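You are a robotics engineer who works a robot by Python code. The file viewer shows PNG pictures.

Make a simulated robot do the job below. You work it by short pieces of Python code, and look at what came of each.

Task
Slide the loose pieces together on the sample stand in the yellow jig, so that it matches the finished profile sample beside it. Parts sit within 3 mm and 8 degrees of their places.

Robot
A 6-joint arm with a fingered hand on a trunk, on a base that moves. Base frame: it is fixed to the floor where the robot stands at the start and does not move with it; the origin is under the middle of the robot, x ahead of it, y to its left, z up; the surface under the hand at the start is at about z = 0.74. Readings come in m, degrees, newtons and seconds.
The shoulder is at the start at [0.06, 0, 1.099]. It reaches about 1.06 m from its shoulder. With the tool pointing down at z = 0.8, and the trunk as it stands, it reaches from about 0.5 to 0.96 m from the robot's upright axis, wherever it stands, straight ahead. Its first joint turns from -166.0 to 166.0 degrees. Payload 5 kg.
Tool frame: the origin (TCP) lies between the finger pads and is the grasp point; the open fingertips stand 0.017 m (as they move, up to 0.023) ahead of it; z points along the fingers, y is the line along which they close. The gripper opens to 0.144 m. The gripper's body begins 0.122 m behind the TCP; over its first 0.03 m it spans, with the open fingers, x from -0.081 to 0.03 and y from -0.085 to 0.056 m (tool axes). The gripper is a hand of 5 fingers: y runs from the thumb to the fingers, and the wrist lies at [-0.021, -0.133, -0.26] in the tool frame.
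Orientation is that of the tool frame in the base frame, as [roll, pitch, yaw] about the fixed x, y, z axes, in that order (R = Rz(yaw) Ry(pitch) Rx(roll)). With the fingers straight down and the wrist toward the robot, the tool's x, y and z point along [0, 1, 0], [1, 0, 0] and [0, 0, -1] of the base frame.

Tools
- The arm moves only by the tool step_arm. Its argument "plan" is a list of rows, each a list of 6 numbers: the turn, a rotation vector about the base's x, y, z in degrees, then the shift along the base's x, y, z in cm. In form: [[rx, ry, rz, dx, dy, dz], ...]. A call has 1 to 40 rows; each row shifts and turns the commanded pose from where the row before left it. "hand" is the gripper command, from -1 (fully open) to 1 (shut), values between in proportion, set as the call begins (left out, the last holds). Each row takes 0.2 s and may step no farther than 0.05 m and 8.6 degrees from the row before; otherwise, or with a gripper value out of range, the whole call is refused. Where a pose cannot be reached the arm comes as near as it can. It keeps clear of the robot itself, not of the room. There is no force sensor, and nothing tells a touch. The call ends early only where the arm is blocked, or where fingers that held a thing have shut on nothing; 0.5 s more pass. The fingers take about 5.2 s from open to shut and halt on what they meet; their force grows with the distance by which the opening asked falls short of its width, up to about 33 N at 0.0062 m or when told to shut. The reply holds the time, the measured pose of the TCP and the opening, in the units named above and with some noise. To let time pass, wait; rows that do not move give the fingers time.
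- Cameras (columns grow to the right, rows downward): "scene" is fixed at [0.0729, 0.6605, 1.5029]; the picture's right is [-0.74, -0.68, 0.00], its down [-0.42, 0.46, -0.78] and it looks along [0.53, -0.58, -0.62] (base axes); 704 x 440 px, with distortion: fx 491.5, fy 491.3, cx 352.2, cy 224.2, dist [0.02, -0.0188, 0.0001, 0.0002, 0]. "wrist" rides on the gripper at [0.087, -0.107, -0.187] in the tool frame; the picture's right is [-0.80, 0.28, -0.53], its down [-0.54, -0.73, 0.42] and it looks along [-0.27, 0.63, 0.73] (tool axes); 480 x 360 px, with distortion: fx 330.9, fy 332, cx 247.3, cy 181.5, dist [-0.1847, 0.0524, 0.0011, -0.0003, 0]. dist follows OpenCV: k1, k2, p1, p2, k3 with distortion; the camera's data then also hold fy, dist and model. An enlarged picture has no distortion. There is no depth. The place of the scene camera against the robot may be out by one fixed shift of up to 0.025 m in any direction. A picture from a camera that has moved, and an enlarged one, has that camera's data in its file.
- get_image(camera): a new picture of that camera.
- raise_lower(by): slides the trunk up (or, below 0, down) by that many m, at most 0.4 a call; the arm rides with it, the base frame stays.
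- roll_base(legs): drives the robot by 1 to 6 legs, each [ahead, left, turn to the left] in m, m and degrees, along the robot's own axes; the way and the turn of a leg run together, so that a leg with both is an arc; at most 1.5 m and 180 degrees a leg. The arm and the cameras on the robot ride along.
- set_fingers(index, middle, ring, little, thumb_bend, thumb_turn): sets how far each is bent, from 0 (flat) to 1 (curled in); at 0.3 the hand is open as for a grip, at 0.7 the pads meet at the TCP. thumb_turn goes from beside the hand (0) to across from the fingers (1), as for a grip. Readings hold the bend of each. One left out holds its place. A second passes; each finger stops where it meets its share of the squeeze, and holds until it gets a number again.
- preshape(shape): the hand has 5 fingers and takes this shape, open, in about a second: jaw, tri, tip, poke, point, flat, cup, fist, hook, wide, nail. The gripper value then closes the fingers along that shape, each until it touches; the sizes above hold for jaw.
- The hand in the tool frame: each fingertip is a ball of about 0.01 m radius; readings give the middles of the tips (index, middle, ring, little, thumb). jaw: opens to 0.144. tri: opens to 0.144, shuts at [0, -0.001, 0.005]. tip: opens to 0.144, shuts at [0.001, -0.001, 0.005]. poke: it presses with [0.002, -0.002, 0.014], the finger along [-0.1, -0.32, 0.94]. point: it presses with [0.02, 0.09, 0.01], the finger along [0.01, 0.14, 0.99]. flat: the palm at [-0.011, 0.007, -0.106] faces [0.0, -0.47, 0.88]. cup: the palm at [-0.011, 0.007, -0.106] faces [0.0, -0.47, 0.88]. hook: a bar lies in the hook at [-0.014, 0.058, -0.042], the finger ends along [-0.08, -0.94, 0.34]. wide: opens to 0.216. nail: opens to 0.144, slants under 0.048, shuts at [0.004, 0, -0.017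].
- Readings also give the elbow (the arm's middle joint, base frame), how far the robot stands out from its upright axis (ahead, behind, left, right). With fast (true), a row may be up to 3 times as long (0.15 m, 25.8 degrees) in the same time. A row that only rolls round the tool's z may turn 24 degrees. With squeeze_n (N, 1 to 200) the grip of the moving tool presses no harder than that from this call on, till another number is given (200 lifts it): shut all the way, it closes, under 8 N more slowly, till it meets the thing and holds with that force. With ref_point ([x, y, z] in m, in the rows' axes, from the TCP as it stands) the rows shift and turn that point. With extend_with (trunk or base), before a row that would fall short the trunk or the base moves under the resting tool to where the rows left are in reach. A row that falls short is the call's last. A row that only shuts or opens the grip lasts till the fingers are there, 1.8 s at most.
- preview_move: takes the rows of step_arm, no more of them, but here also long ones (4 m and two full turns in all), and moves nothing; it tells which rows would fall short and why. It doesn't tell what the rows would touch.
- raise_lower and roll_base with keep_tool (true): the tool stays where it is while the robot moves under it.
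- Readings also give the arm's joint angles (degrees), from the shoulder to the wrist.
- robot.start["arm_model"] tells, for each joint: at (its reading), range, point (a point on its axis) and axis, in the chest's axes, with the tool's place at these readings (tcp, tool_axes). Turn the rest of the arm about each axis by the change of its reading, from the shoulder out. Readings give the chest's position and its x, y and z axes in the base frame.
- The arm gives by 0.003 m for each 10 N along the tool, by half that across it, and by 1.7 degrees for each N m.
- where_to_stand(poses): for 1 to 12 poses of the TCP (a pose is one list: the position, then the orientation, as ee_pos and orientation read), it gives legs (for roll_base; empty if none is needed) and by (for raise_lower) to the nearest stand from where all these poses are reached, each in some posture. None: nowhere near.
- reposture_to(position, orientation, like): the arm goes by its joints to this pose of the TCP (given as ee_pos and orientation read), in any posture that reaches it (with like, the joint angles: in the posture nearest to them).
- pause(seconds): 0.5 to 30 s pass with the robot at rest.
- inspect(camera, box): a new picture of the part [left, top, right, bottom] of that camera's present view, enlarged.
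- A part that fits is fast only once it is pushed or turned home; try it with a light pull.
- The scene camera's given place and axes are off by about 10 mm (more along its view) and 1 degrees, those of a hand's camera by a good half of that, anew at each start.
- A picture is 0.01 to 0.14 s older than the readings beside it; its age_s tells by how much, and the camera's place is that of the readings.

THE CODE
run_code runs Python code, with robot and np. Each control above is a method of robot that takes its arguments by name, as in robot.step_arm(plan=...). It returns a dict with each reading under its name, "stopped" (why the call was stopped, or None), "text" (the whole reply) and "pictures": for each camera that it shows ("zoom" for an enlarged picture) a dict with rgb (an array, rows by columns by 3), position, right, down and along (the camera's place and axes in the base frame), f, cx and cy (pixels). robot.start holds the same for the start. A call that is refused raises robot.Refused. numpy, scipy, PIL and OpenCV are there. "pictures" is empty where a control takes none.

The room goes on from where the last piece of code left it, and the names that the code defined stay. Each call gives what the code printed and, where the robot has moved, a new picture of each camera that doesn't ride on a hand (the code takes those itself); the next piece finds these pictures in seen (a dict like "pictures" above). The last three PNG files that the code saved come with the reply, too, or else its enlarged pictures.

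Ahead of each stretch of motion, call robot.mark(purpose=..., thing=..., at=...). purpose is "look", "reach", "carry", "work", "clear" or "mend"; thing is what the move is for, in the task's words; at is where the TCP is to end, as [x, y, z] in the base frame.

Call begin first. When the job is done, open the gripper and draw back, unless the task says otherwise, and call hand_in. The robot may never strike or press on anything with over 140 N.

Request:
begin()

```text
The code runs in /workdir/runs/start0.
time_s: 0.0
ee_pos: [0.4668, -0.2531, 0.9984]
orientation: [-180.0, 0.1, 90.0]
grip_width: 0.1437
shape: jaw
bend: [0.3, 0.3, 0.3, 0.3, 0.3, 0.97]
fingertips: [[0.0091, 0.0802, 0.0059], [-0.0152, 0.0826, 0.0059], [-0.0394, 0.0826, 0.0003], [-0.0606, 0.0793, -0.0262], [0.0001, -0.0827, 0.0029]]
joint angles: [45.1, -2.7, 0.0, 126.3, 33.6, 43.3, -88.3]
elbow: [0.0762, -0.0168, 1.4548]
trunk travel left (down, up): [-0.508, 0.082]
robot x, y, heading: [0.0032, 0.0053, -0.0]
stands out: [0.574, 0.319, 0.319, 0.341]
chest position: [0.0002, 0.0003, 1.0981]
chest axes: [[1.0, 0.0, -0.0004], [0.0, 1.0, 0.0002], [0.0004, -0.0002, 1.0]]
at 0 s; pictures: scene
```

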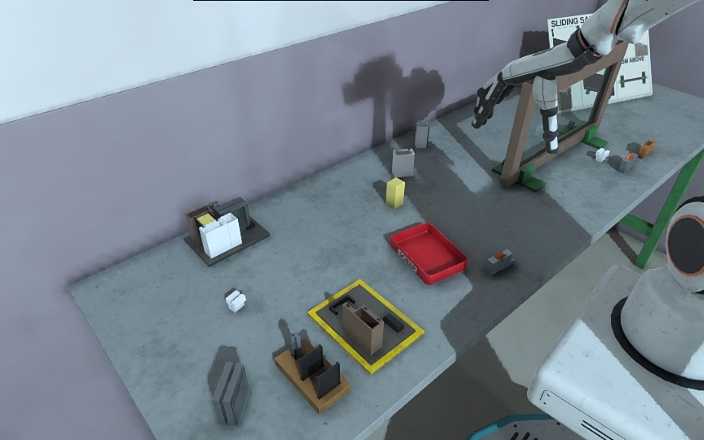

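```python
from PIL import Image
print(robot.start.keys())
print(robot.start['arm_model'])
def save(p,name,scale=1):
    im=Image.fromarray(np.asarray(p['rgb']).astype(np.uint8))
    if scale!=1: im=im.resize((int(im.width*scale),int(im.height*scale)),Image.LANCZOS)
    im.save(name)
Z={}
for n,b in [('sample',[170,180,290,275]),('jig',[295,265,435,385]),('sign',[530,0,670,120])]:
    r=robot.inspect(camera='scene',box=b)
    p=r['pictures']['zoom'];Z[n]=p
    print({k:(v if k!='rgb' else v.shape) for k,v in p.items()})
    save(p,n+'.png')
```

```text
dict_keys(['stopped', 'text', 'time_s', 'ee_pos', 'orientation', 'grip_width', 'shape', 'bend', 'fingertips', 'joint angles', 'elbow', 'trunk travel left (down, up)', 'robot x, y, heading', 'stands out', 'chest position', 'chest axes', 'pictures', 'arm_model'])
{'at': [45.12, -2.67, 0.0, 126.32, 33.57, 43.28, -88.27], 'range': [[-164.0, 164.0], [-84.0, 118.0], [0.0, 0.0], [2.0, 147.0], [-164.0, 164.0], [-164.0, 164.0], [-172.0, 172.0]], 'point': [[0.0596, 0.0002, -0.1714], [0.0596, 0.0003, 0.0003], [0.056, 0.0038, 0.1063], [0.0754, -0.0157, 0.3554], [0.1678, -0.1085, 0.3153], [0.3318, -0.2731, 0.1609], [0.3739, -0.2731, 0.105]], 'axis': [[0.0004, -0.0002, -1.0], [0.7085, 0.7057, 0.0001], [0.0, 0.0, 0.0], [0.7085, 0.7057, 0.0001], [0.5877, -0.59, -0.5537], [0.9922, 0.0261, 0.1219], [0.6022, -0.0003, -0.7984]], 'slides': [False, False, False, False, False, False, False], 'tcp': [0.4652, -0.2519, -0.0993], 'tool_axes': [[0.0001, 1.0, -0.0003], [1.0, -0.0001, 0.0005], [0.0005, -0.0003, -1.0]]}
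{'position': array([0.0729, 0.6605, 1.5029]), 'right': array([-0.7354, -0.6776,  0.    ]), 'down': array([-0.4204,  0.4563, -0.7843]), 'along': array([ 0.5314, -0.5768, -0.6204]), 'f': 2284.4, 'cx': 918.8, 'cy': 205.3, 'age_s': 0.021, 'rgb': (442, 704, 3)}
{'position': array([0.0729, 0.6605, 1.5029]), 'right': array([-0.7354, -0.6776,  0.    ]), 'down': array([-0.4204,  0.4563, -0.7843]), 'along': array([ 0.5314, -0.5768, -0.6204]), 'f': 1812.1, 'cx': 304.9, 'cy': -150.5, 'age_s': 0.021, 'rgb': (442, 704, 3)}
{'position': array([0.0729, 0.6605, 1.5029]), 'right': array([-0.7354, -0.6776,  0.    ]), 'down': array([-0.4204,  0.4563, -0.7843]), 'along': array([ 0.5314, -0.5768, -0.6204]), 'f': 1814.5, 'cx': -558.0, 'cy': 824.2, 'age_s': 0.021, 'rgb': (442, 704, 3)}
at 0 s; pictures: sample.png, jig.png, sign.png
```

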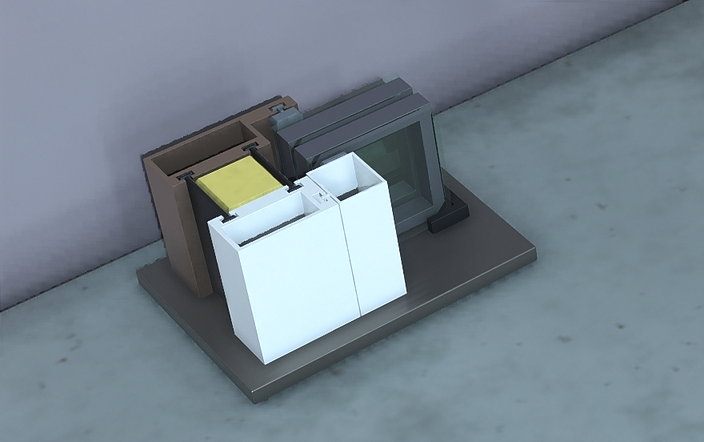

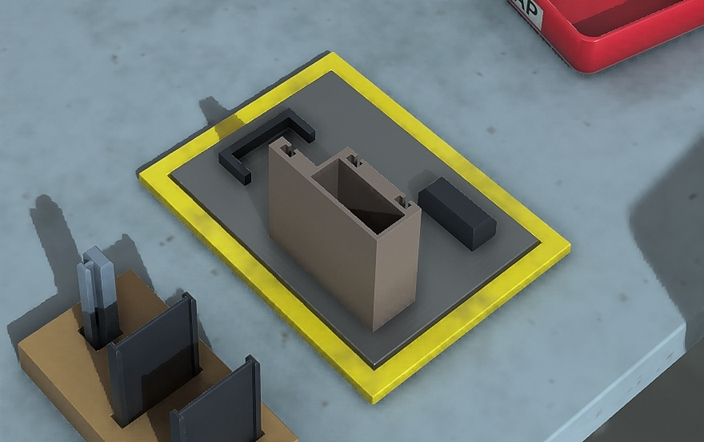

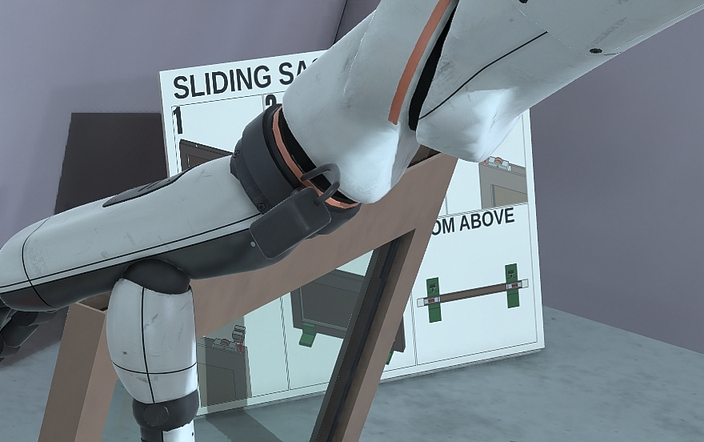

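```python
for n,b in [('rack',[265,320,365,420]),('glass',[195,275,275,435]),('right',[370,110,450,220])]:
    r=robot.inspect(camera='scene',box=b)
    p=r['pictures']['zoom'];Z[n]=p
    print({k:(v if k!='rgb' else v.shape) for k,v in p.items()})
    save(p,n+'.png',1.5)
```

```text
{'position': array([0.0729, 0.6605, 1.5029]), 'right': array([-0.7354, -0.6776,  0.    ]), 'down': array([-0.4204,  0.4563, -0.7843]), 'along': array([ 0.5314, -0.5768, -0.6204]), 'f': 2180.4, 'cx': 516.7, 'cy': -424.8, 'age_s': 0.021, 'rgb': (442, 704, 3)}
{'position': array([0.0729, 0.6605, 1.5029]), 'right': array([-0.7354, -0.6776,  0.    ]), 'down': array([-0.4204,  0.4563, -0.7843]), 'along': array([ 0.5314, -0.5768, -0.6204]), 'f': 1361.4, 'cx': 675.8, 'cy': -140.7, 'age_s': 0.021, 'rgb': (442, 704, 3)}
{'position': array([0.0729, 0.6605, 1.5029]), 'right': array([-0.7354, -0.6776,  0.    ]), 'down': array([-0.4204,  0.4563, -0.7843]), 'along': array([ 0.5314, -0.5768, -0.6204]), 'f': 1974.9, 'cx': 119.9, 'cy': 458.4, 'age_s': 0.021, 'rgb': (442, 704, 3)}
at 0 s; pictures: rack.png, glass.png, right.png
```

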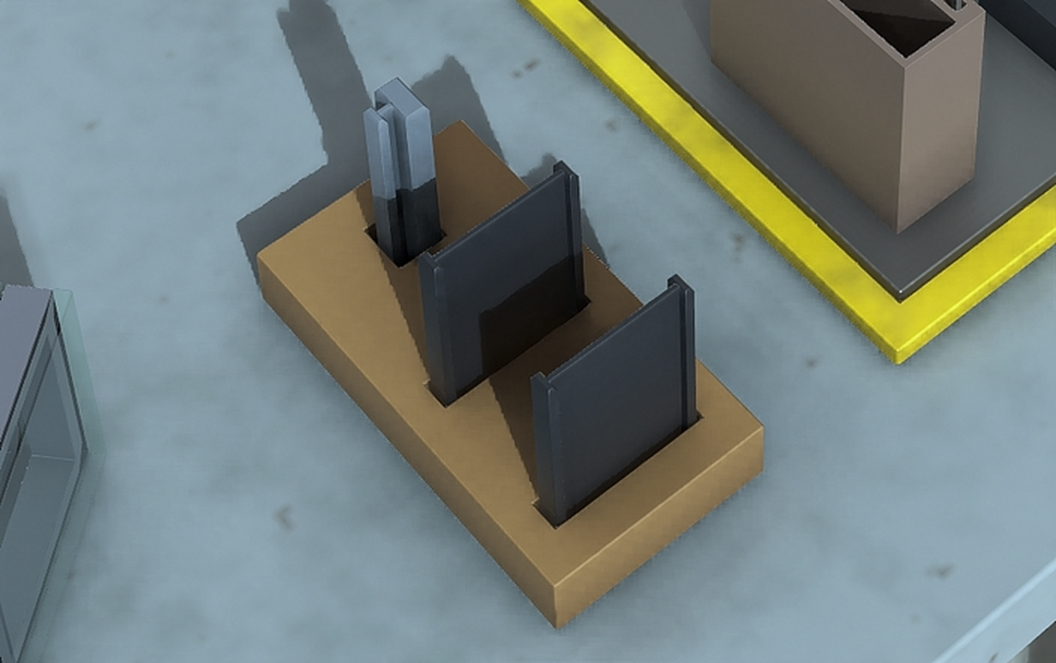

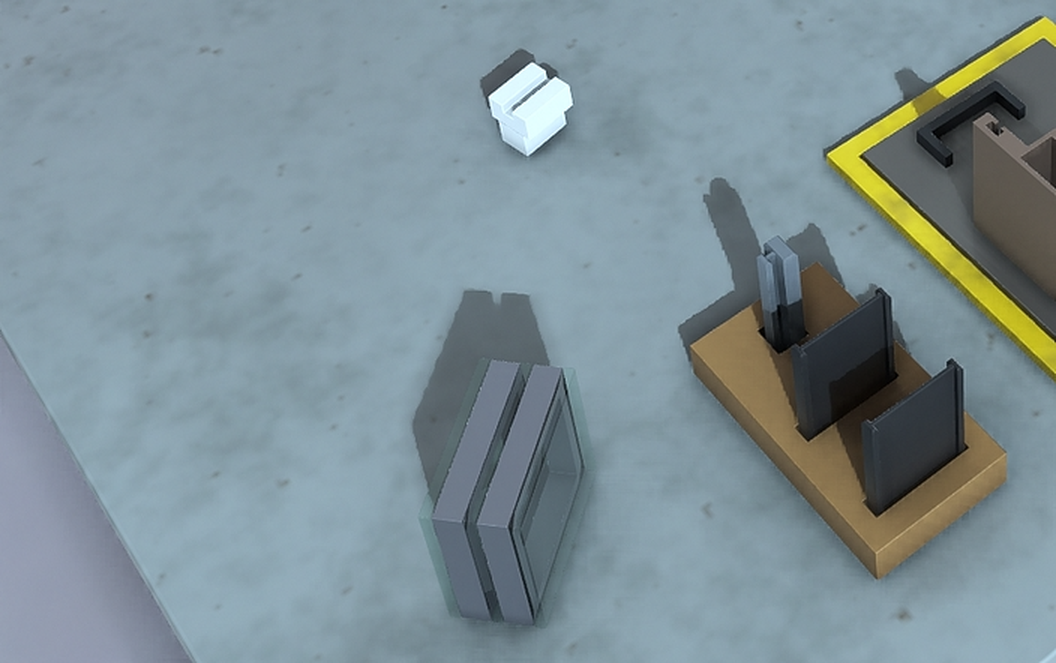

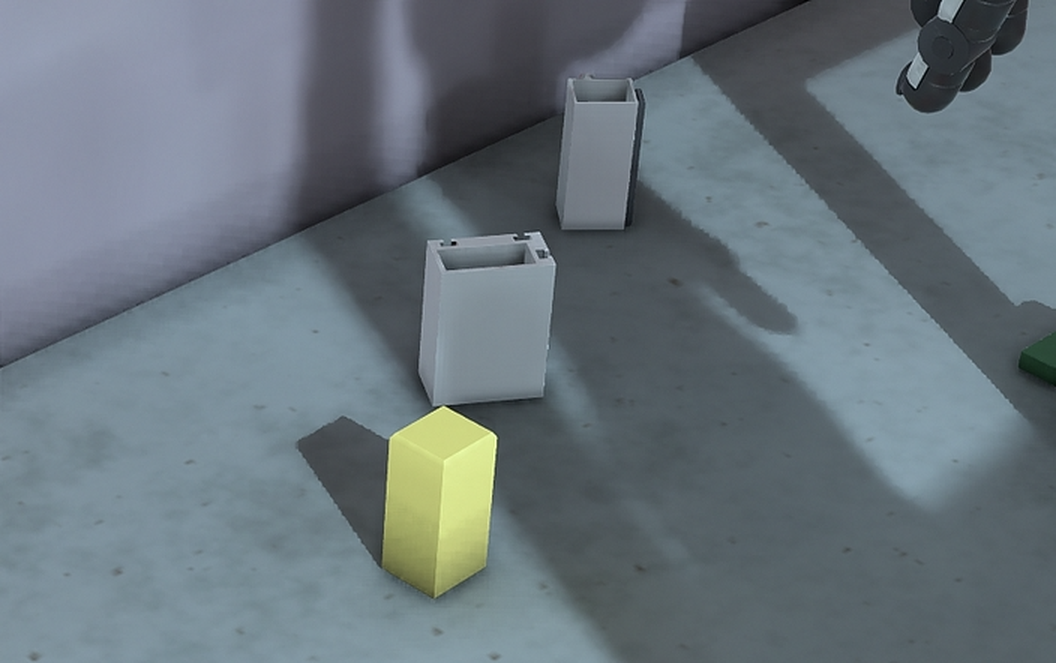

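```python
for n,b in [('sample2',[180,192,260,242]),('jig2',[325,288,410,342])]:
    r=robot.inspect(camera='scene',box=b)
    p=r['pictures']['zoom'];Z[n]=p
    print({k:(v if k!='rgb' else v.shape) for k,v in p.items()})
    save(p,n+'.png',2)
r=robot.get_image(camera='wrist');p=r['pictures']['wrist'];print({k:(v if k!='rgb' else v.shape) for k,v in p.items()});save(p,'w.png',2)
```

```text
{'position': array([0.0729, 0.6605, 1.5029]), 'right': array([-0.7354, -0.6776,  0.    ]), 'down': array([-0.4204,  0.4563, -0.7843]), 'along': array([ 0.5314, -0.5768, -0.6204]), 'f': 4339.5, 'cx': 1517.7, 'cy': 284.3, 'age_s': 0.021, 'rgb': (442, 704, 3)}
{'position': array([0.0729, 0.6605, 1.5029]), 'right': array([-0.7354, -0.6776,  0.    ]), 'down': array([-0.4204,  0.4563, -0.7843]), 'along': array([ 0.5314, -0.5768, -0.6204]), 'f': 4026.8, 'cx': 226.6, 'cy': -522.6, 'age_s': 0.021, 'rgb': (442, 704, 3)}
{'position': array([ 0.3585, -0.1644,  1.1859]), 'right': array([ 0.2849, -0.796 ,  0.534 ]), 'down': array([-0.7263, -0.5429, -0.4217]), 'along': array([ 0.6256, -0.2677, -0.7328]), 'f': 330.9, 'cx': 247.3, 'cy': 181.5, 'fy': 332.0, 'dist': array([-0.1847,  0.0524,  0.0011, -0.0003,  0.    ]), 'model': 'radial', 'age_s': 0.052, 'rgb': (360, 480, 3)}
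at 0 s; pictures: sample2.png, jig2.png, w.png
```

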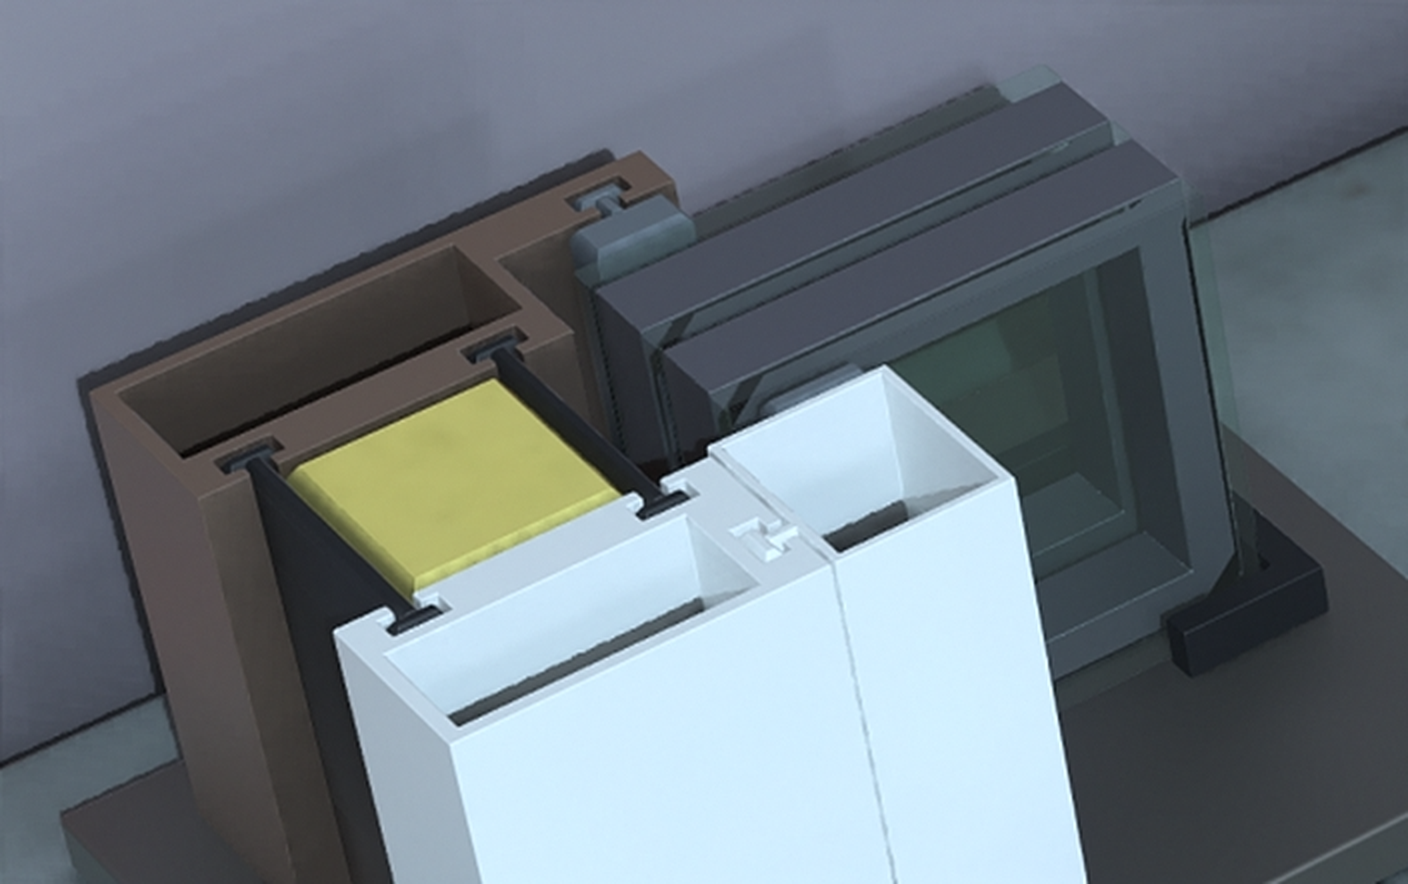

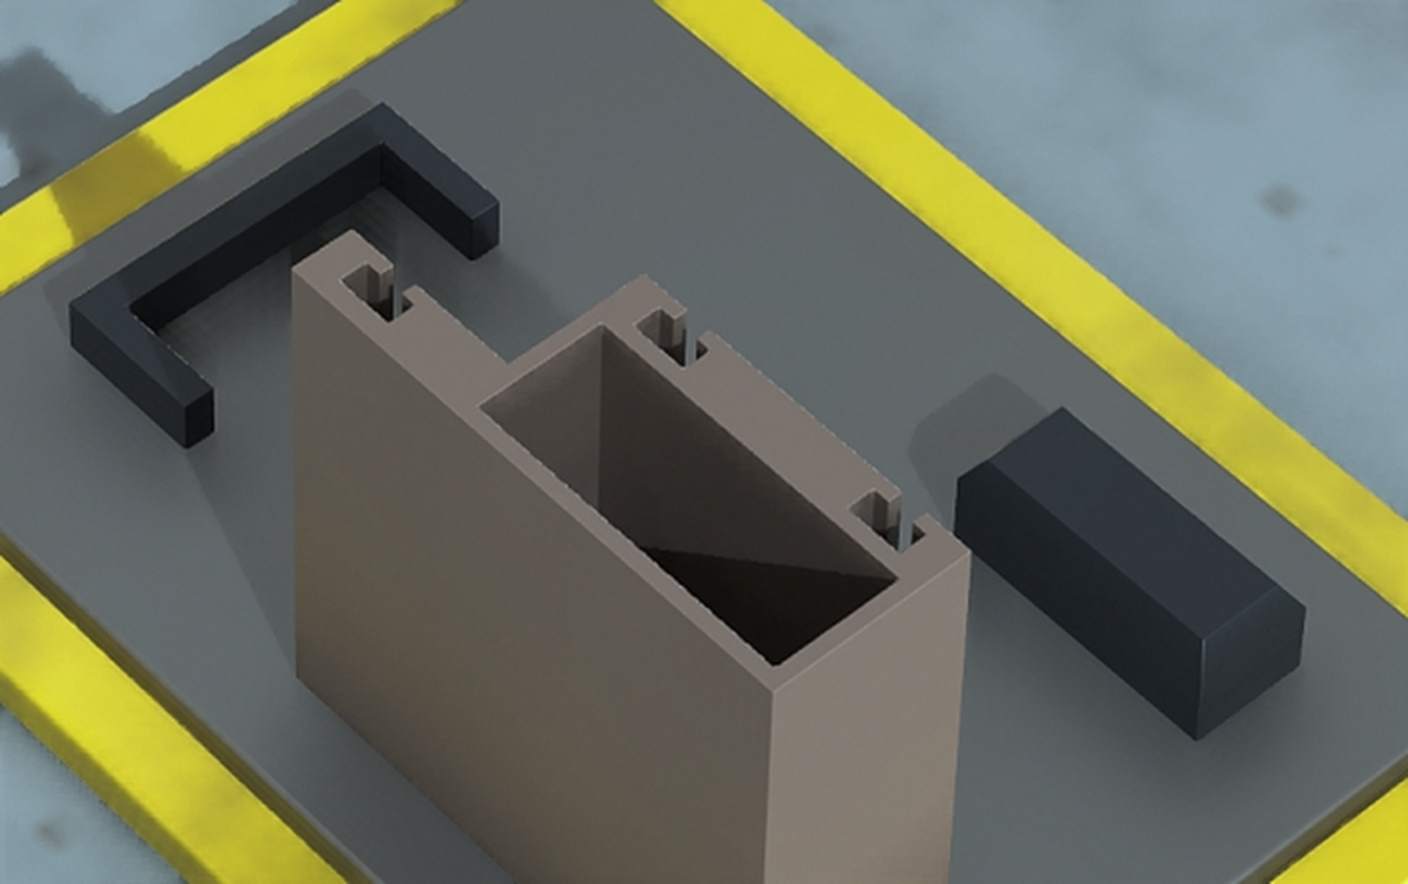

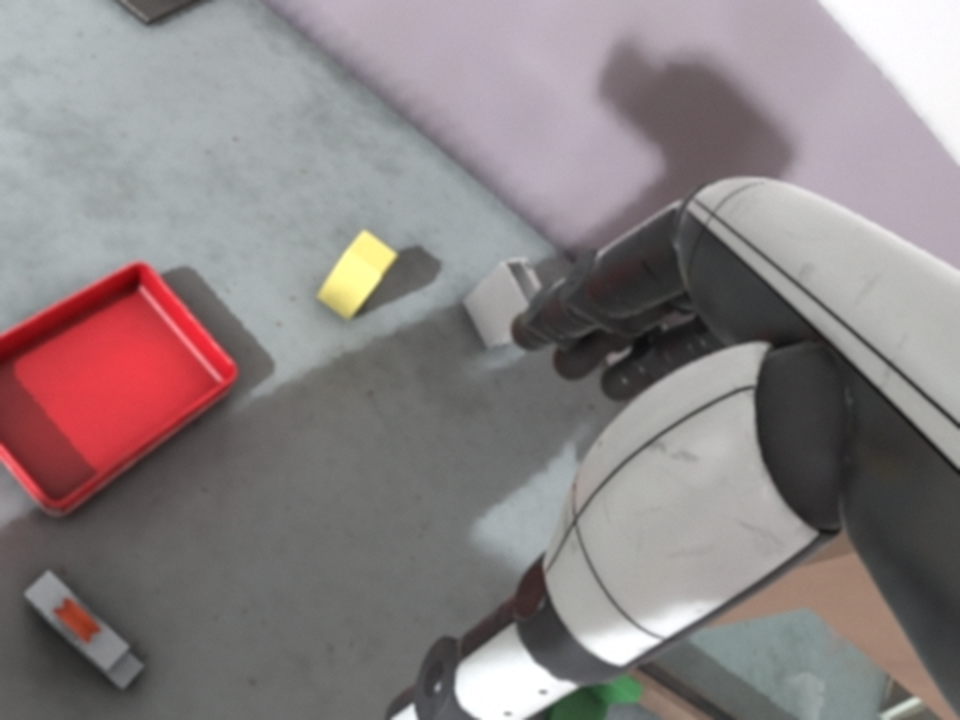

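```python
import cv2
from scipy.spatial.transform import Rotation as Rot
from scipy.optimize import least_squares
np.set_printoptions(precision=4,suppress=True,linewidth=160)
def axes(p):
    M=np.array([p['right'],p['down'],p['along']],float)
    u,s,vt=np.linalg.svd(M);return u@vt
def ray(p,u,v):
    if 'dist' in p:
        K=np.array([[p['f'],0,p['cx']],[0,p.get('fy',p['f']),p['cy']],[0,0,1]])
        x,y=cv2.undistortPoints(np.array([[[u,v]]],float),K,np.array(p['dist']))[0,0]
    else: x,y=(u-p['cx'])/p['f'],(v-p['cy'])/p['f']
    d=axes(p).T@np.array([x,y,1]);return np.array(p['position'],float),d/np.linalg.norm(d)
def onz(p,u,v,z,s=1):
    o,d=ray(p,(u+.5)/s-.5,(v+.5)/s-.5);return o+d*(z-o[2])/d[2]
def proj(p,X,s=1):
    X=np.atleast_2d(X);c=(X-p['position'])@axes(p).T
    x,y=c[:,0]/c[:,2],c[:,1]/c[:,2]
    if 'dist' in p:
        k1,k2,p1,p2,k3=p['dist'];r2=x*x+y*y;q=1+k1*r2+k2*r2*r2+k3*r2**3
        x,y=x*q+2*p1*x*y+p2*(r2+2*x*x),y*q+p1*(r2+2*y*y)+2*p2*x*y
    return (np.c_[p['f']*x+p['cx'],p.get('fy',p['f'])*y+p['cy']]+.5)*s-.5
def height(p,top,bot,z0,s=1):
    B=onz(p,*bot,z0,s);o,d=ray(p,(top[0]+.5)/s-.5,(top[1]+.5)/s-.5)
    t=np.dot(B[:2]-o[:2],d[:2])/np.dot(d[:2],d[:2]);return B,o+t*d
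p=Z['jig']
print('yellow',[onz(p,*q,0.74) for q in [(374,405),(571,251),(139,180)]])
print('plate',[onz(p,*q,0.748) for q in [(374,364),(540,241),(170,175),(331,70)]])
print(height(p,(378,238),(373,331),0.748))
p=Z['jig2']
print(height(p,(292,268),(297,677),0.748,2))
p=Z['right'];print('foam',height(p,(443,460),(436,598),0.74,1.5));print('shell',height(p,(442,272),(435,405),0.74,1.5));print('bead',height(p,(575,103),(563,229),0.74,1.5))
p=Z['rack'];print('rack',height(p,(556,587),(558,629),0.74,1.5))
p=Z['glass'];print('glass',height(p,(510,530),(535,624),0.74,1.5))
p=Z['sample'];print('samp',height(p,(252,391),(254,404),0.74),height(p,(239,251),(264,364),0.748))
```

```text
yellow [array([0.4048, 0.2504, 0.74  ]), array([0.3902, 0.108 , 0.74  ]), array([0.5946, 0.2293, 0.74  ])]
plate [array([0.4167, 0.2369, 0.748 ]), array([0.4028, 0.1194, 0.748 ]), array([0.5793, 0.2198, 0.748 ]), array([0.5682, 0.1005, 0.748 ])]
(array([0.43  , 0.2224, 0.748 ]), array([0.4295, 0.2219, 0.8198]))
(array([0.5096, 0.2141, 0.748 ]), array([0.5094, 0.2139, 0.8192]))
foam (array([ 0.6875, -0.1696,  0.74  ]), array([ 0.6882, -0.169 ,  0.8115]))
shell (array([ 0.7837, -0.2886,  0.74  ]), array([ 0.7842, -0.2882,  0.812 ]))
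bead (array([ 0.8397, -0.4634,  0.74  ]), array([ 0.8395, -0.4636,  0.8117]))
rack (array([0.4177, 0.3673, 0.74  ]), array([0.4175, 0.367 , 0.7591]))
glass (array([0.5042, 0.4729, 0.74  ]), array([0.5041, 0.4727, 0.8066]))
samp (array([0.8582, 0.2839, 0.74  ]), array([0.858 , 0.2834, 0.7484])) (array([0.8704, 0.268 , 0.748 ]), array([0.87  , 0.2672, 0.8194]))
at 0 s; pictures: none, as the robot has not moved
```

```python
SC=robot.start['pictures']['scene']
def zoom_at(X,w=117,cam='scene'):
    p=SC if cam=='scene' else robot.get_image(camera='wrist')['pictures']['wrist']
    u,v=proj(p,np.array(X,float))[0];H,W=p['rgb'].shape[:2];h=w*H/W
    u=min(max(u,w/2),W-w/2);v=min(max(v,h/2),H-h/2)
    return robot.inspect(camera=cam,box=[int(round(u-w/2)),int(round(v-h/2)),int(round(u+w/2)),int(round(v+h/2))])['pictures']['zoom']
def rect(p,c,z,half=0.06,yaw=0,res=0.00012,grid=0.01,gain=1,name=None):
    n=int(2*half/res);a=np.radians(yaw);ex=np.array([np.cos(a),np.sin(a),0]);ey=np.array([-np.sin(a),np.cos(a),0])
    g=(np.arange(n)-n/2)*res;U,V=np.meshgrid(g,-g)
    X=np.array([c[0],c[1],z])+U.reshape(-1,1)*ex+V.reshape(-1,1)*ey
    uv=proj(p,X).astype(np.float32)
    im=cv2.remap(np.ascontiguousarray(p['rgb']).astype(np.uint8),uv[:,0].reshape(n,n),uv[:,1].reshape(n,n),cv2.INTER_CUBIC)
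    im=(255*(im/255.)**(1/gain)).astype(np.uint8)
    ov=im.copy()
    for k in np.arange(-int(half/grid),int(half/grid)+1):
        q=int(round(n/2+k*grid/res))
        cv2.line(ov,(q,0),(q,n),(255,0,0),1);cv2.line(ov,(0,q),(n,q),(255,0,0),1)
    im=cv2.addWeighted(im,.7,ov,.3,0)
    for k in np.arange(-int(half/grid),int(half/grid)+1):
        q=int(round(n/2+k*grid/res))
        cv2.putText(im,'%g'%round(k*grid*1000,1),(q+2,12),0,.45,(255,255,0),1);cv2.putText(im,'%g'%round(-k*grid*1000,1),(2,q-2),0,.45,(255,255,0),1)
    if name: Image.fromarray(im).save(name)
    return im
p=Z['jig2'];A=onz(p,776,692,0.8195,2);B=onz(p,292,268,0.8195,2);C=onz(p,970,553,0.8195,2);print(A,B,C,np.degrees(np.arctan2(*(B-A)[[1,0]])),np.degrees(np.arctan2(*(C-A)[[1,0]])))
p=Z['sample2'];A2=onz(p,90,395,0.8195,2);B2=onz(p,640,152,0.8195,2);C2=onz(p,452,742,0.8195,2);print(A2,B2,C2,np.degrees(np.arctan2(*(B2-A2)[[1,0]])),np.degrees(np.arctan2(*(C2-A2)[[1,0]])))
def Rz(a):return Rot.from_euler('z',a,degrees=True).as_matrix()
yj=np.degrees(np.arctan2(*(B-A)[[1,0]]));ys=np.degrees(np.arctan2(*(B2-A2)[[1,0]]))
rect(Z['jig2'],A+Rz(yj)@[.04,-.02,0],0.8195,.05,yj,.0001,name='r1.png')
rect(Z['sample2'],A2+Rz(ys)@[.06,-.05,0],0.8195,.07,ys,.0001,name='r2.png');
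```

```text
[0.4289 0.2229 0.8195] [0.5092 0.2141 0.8195] [0.4259 0.194  0.8195] -6.324671121791346 -95.92006208295776
[0.9652 0.2582 0.8195] [0.9579 0.1777 0.8195] [0.8702 0.2673 0.8195] -95.13244787131252 174.54895886614167
at 0 s; pictures: r1.png, r2.png
```

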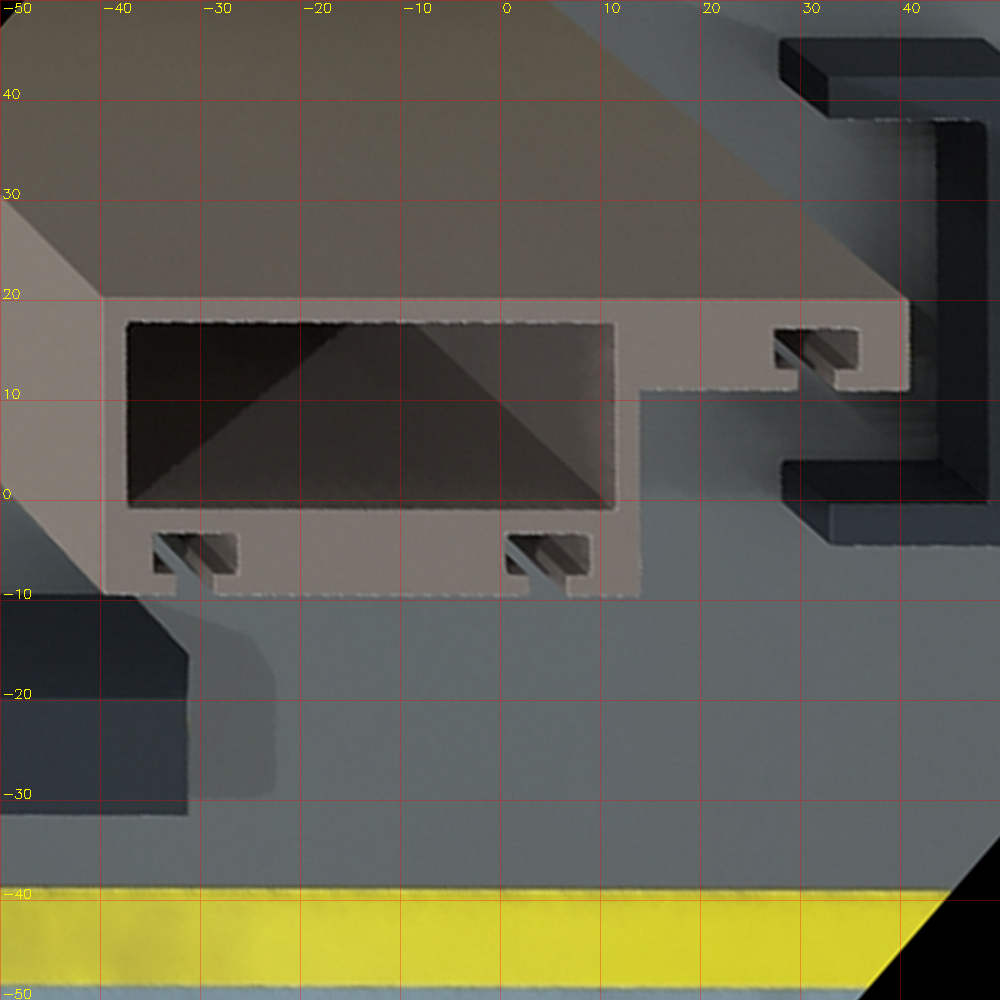

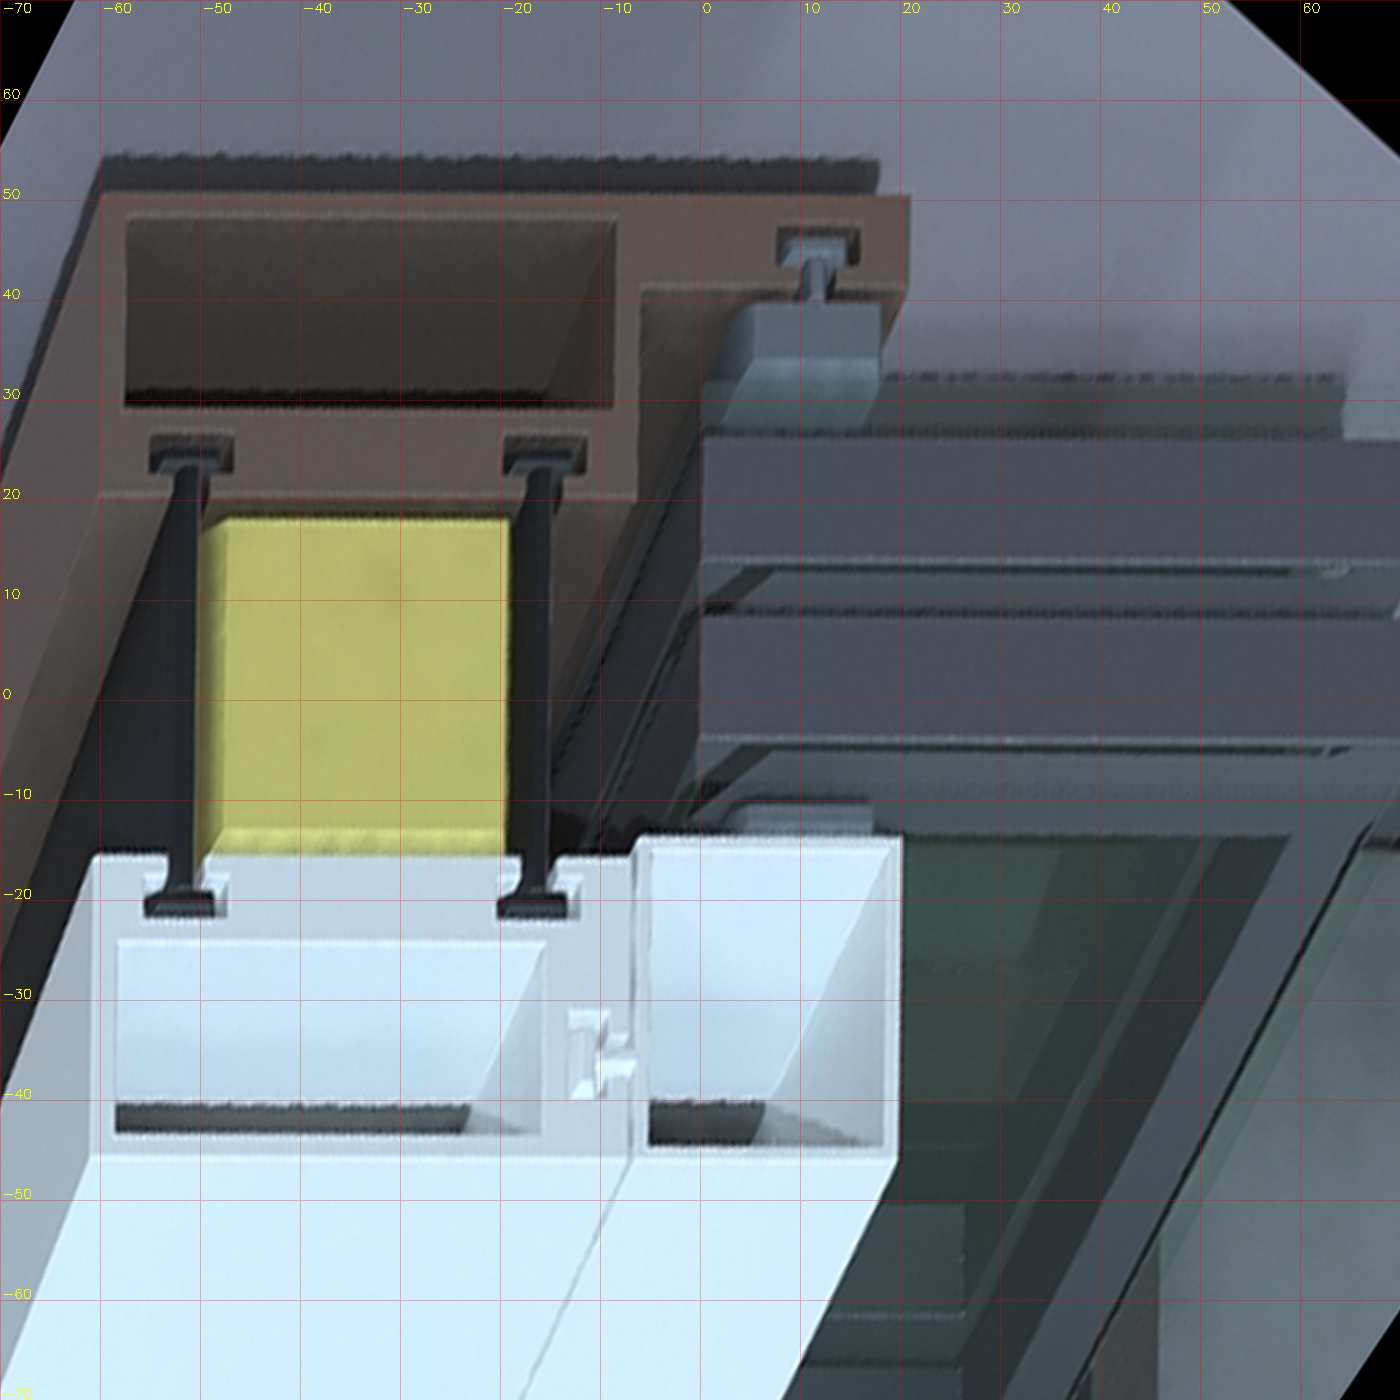

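```python
p=Z['jig2']
def J(X):return Rz(-yj)@(X-A)*1000
for q in [(1197,738),(957,537),(1301,663)]:print('bar',J(onz(p,*q,0.748,2)),onz(p,*q,0.748,2))
print(height(p,(1201,640),(1197,738),0.748,2),height(p,(1304,607),(1301,663),0.748,2),height(p,(959,482),(957,537),0.748,2))
for q in [(188,447),(213,430),(72,343),(473,260),(498,243),(382,184)]:print('U',J(onz(p,*q,0.748,2)))
print(height(p,(186,405),(188,447),0.748,2))
save(zoom_at([0.44,0.13,0.755],60),'a.png',1.5)
save(robot.inspect(camera='scene',box=[380,210,530,300])['pictures']['zoom'],'b.png',1.5)
save(robot.inspect(camera='scene',box=[480,90,680,210])['pictures']['zoom'],'c.png',1.5)
```

```text
bar [  4.4006 -74.2177 -71.5   ] [0.4251 0.1487 0.748 ]
bar [ 45.1268 -74.0832 -71.5   ] [0.4656 0.1443 0.748 ]
bar [  4.2246 -91.5678 -71.5   ] [0.4231 0.1315 0.748 ]
(array([0.4251, 0.1487, 0.748 ]), array([0.4256, 0.149 , 0.7656])) (array([0.4231, 0.1315, 0.748 ]), array([0.4233, 0.1316, 0.7581])) (array([0.4656, 0.1443, 0.748 ]), array([0.4657, 0.1444, 0.758 ]))
U [117.1891 -12.9178 -71.5   ]
U [117.2776 -16.9665 -71.5   ]
U [139.6342 -12.7904 -71.5   ]
U [117.3605 -59.3862 -71.5   ]
U [117.4515 -63.6369 -71.5   ]
U [134.6254 -59.1604 -71.5   ]
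(array([0.544 , 0.1972, 0.748 ]), array([0.5441, 0.1973, 0.7556]))
at 0 s; pictures: a.png, b.png, c.png
```

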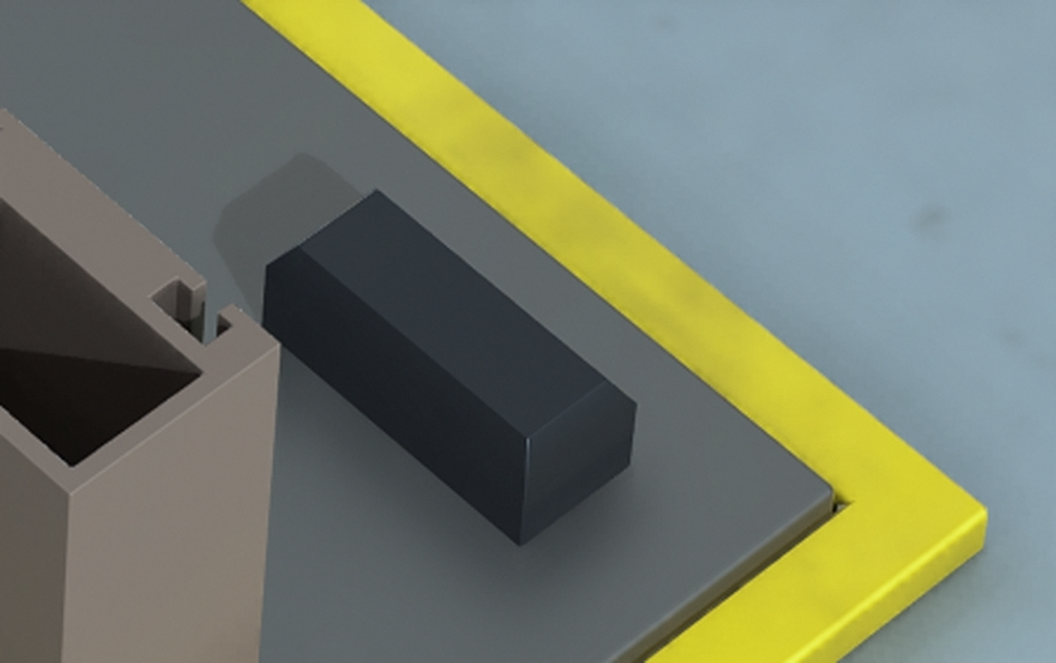

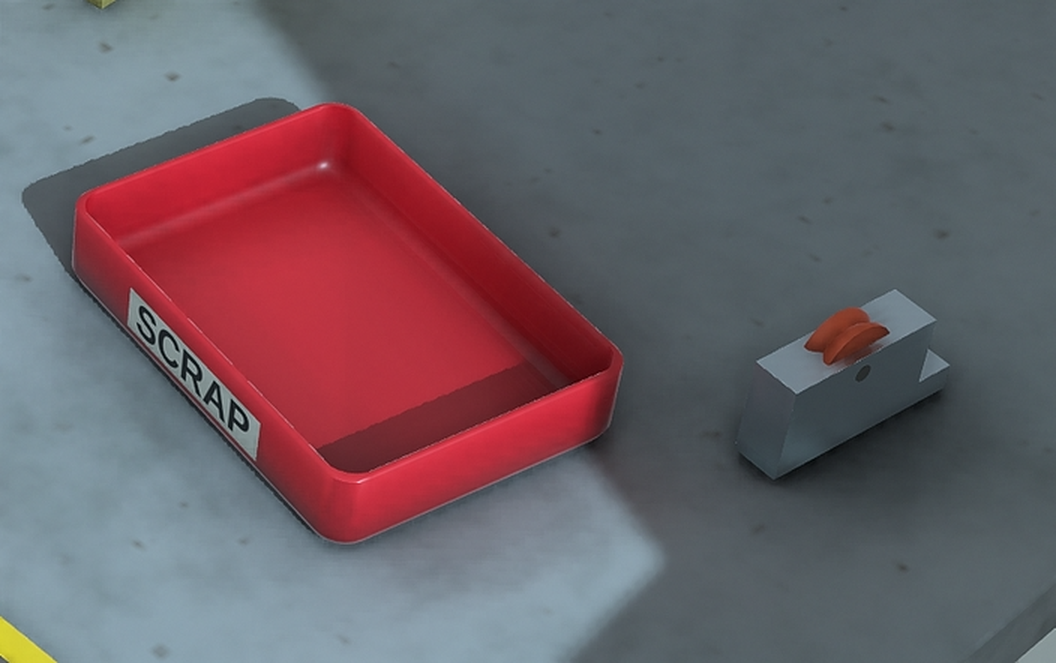

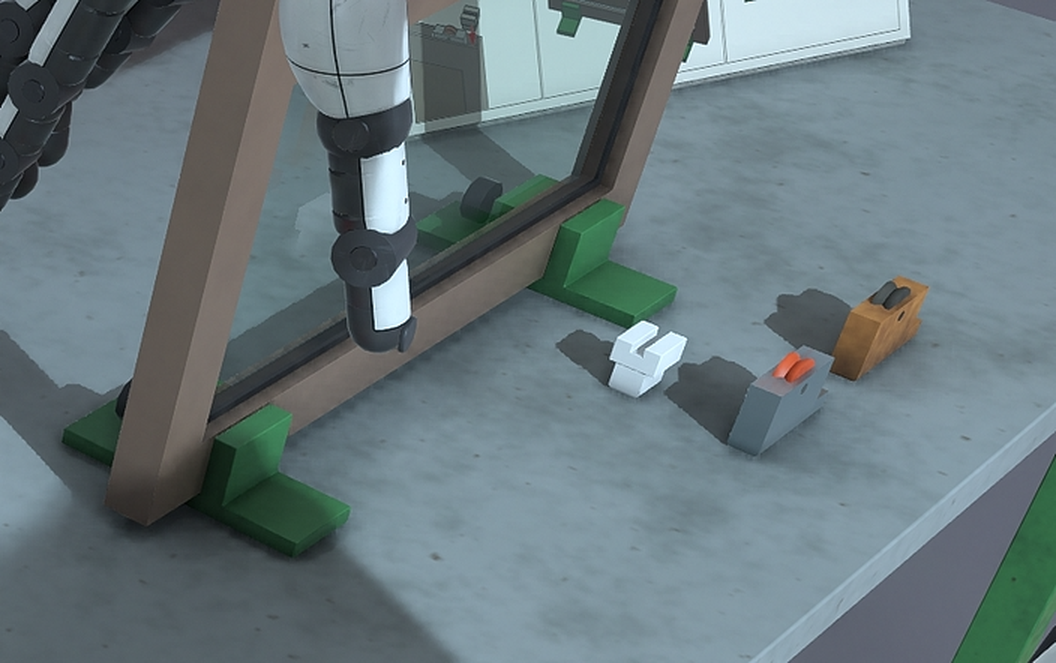

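```python
p=Z['right'];print('wall',onz(p,810,0,.74,1.5),onz(p,0,370,.74,1.5))
print('table',[onz(SC,*q,.74) for q in [(68,286),(455,353),(590,241),(700,148),(150,430)]])
print('sash',height(SC,(525,85),(506,187),.745),height(SC,(628,42),(597,139),.745))
zt=0.8117
ZS={}
for n,c in [('foam',[0.703,-0.185,0.78]),('shell',[0.772,-0.317,0.78]),('bead',[0.84,-0.485,0.78])]:
    ZS[n]=zoom_at(c,70);rect(ZS[n],c,zt,.045,0,.0001,name='r_'+n+'.png',gain=1.3)
```

```text
wall [ 0.8956 -0.7786  0.74  ] [ 0.9567 -0.1711  0.74  ]
table [array([1.0307, 0.523 , 0.74  ]), array([0.3205, 0.1071, 0.74  ]), array([ 0.2647, -0.3862,  0.74  ]), array([ 0.1933, -1.0565,  0.74  ]), array([0.6022, 0.5727, 0.74  ])]
sash (array([ 0.5234, -0.4509,  0.745 ]), array([ 0.5337, -0.4466,  1.0346])) (array([ 0.4469, -0.8892,  0.745 ]), array([ 0.4534, -0.8876,  1.0466]))
at 0 s; pictures: r_foam.png, r_shell.png, r_bead.png
```

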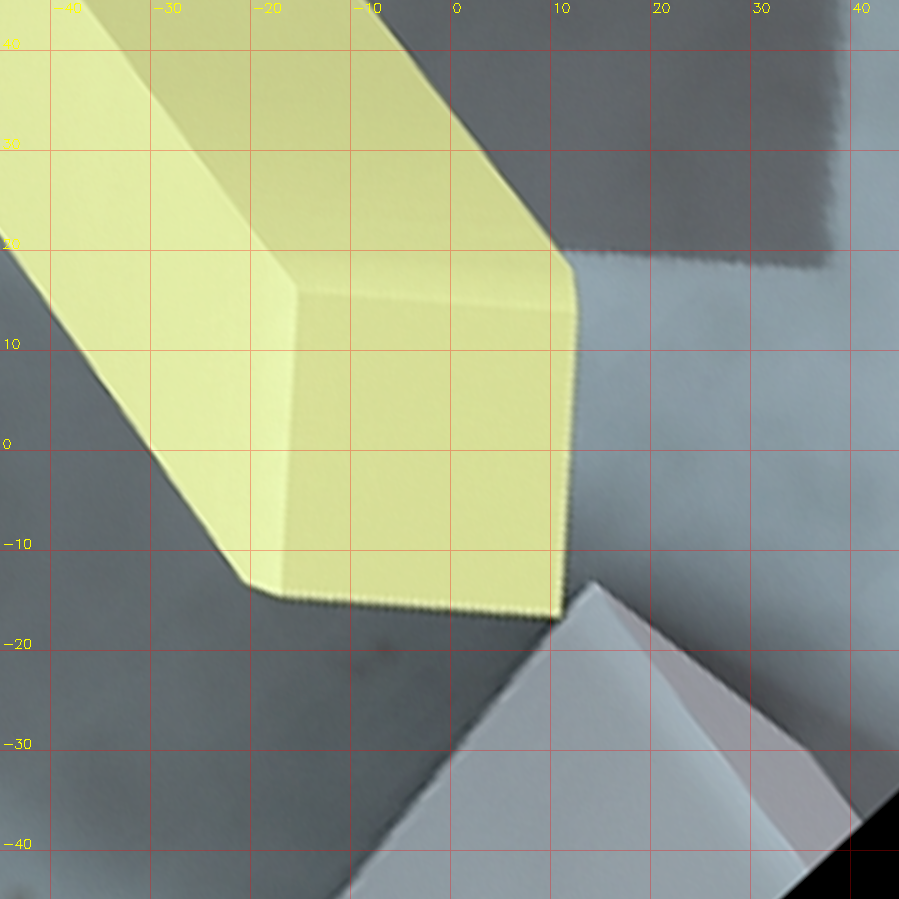

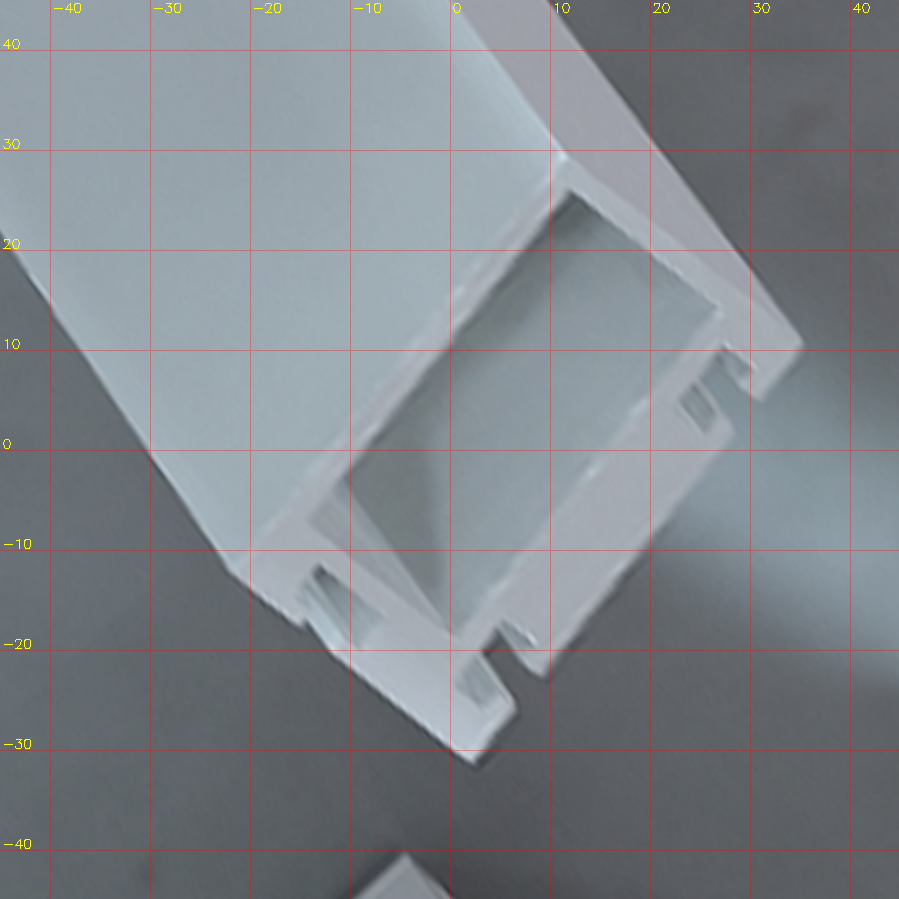

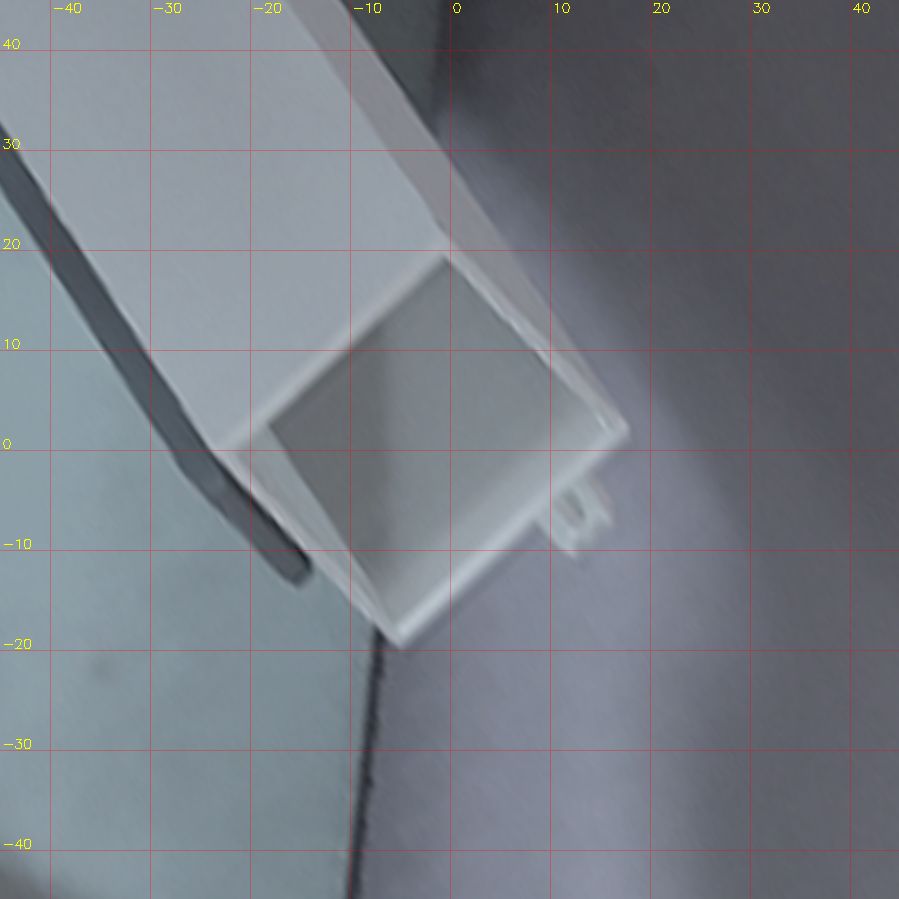

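```python
ZS['rack']=zoom_at([0.475,0.328,0.78],117)
rect(ZS['rack'],[0.475,0.328],0.8137,.06,0,.0001,name='a.png',gain=1.6)
ZS['glass']=zoom_at([0.54,0.46,0.78],117)
rect(ZS['glass'],[0.545,0.455],0.8066,.055,0,.00012,name='b.png',gain=1.3)
p1=zoom_at([0.842,-0.485,0.805],30);p2=zoom_at(A2+Rz(ys)@[.055,-.082,0],30)
Image.fromarray(np.vstack([p1['rgb'],p2['rgb']]).astype(np.uint8)).save('c.png')
```

```text
at 0 s; pictures: a.png, b.png, c.png
```

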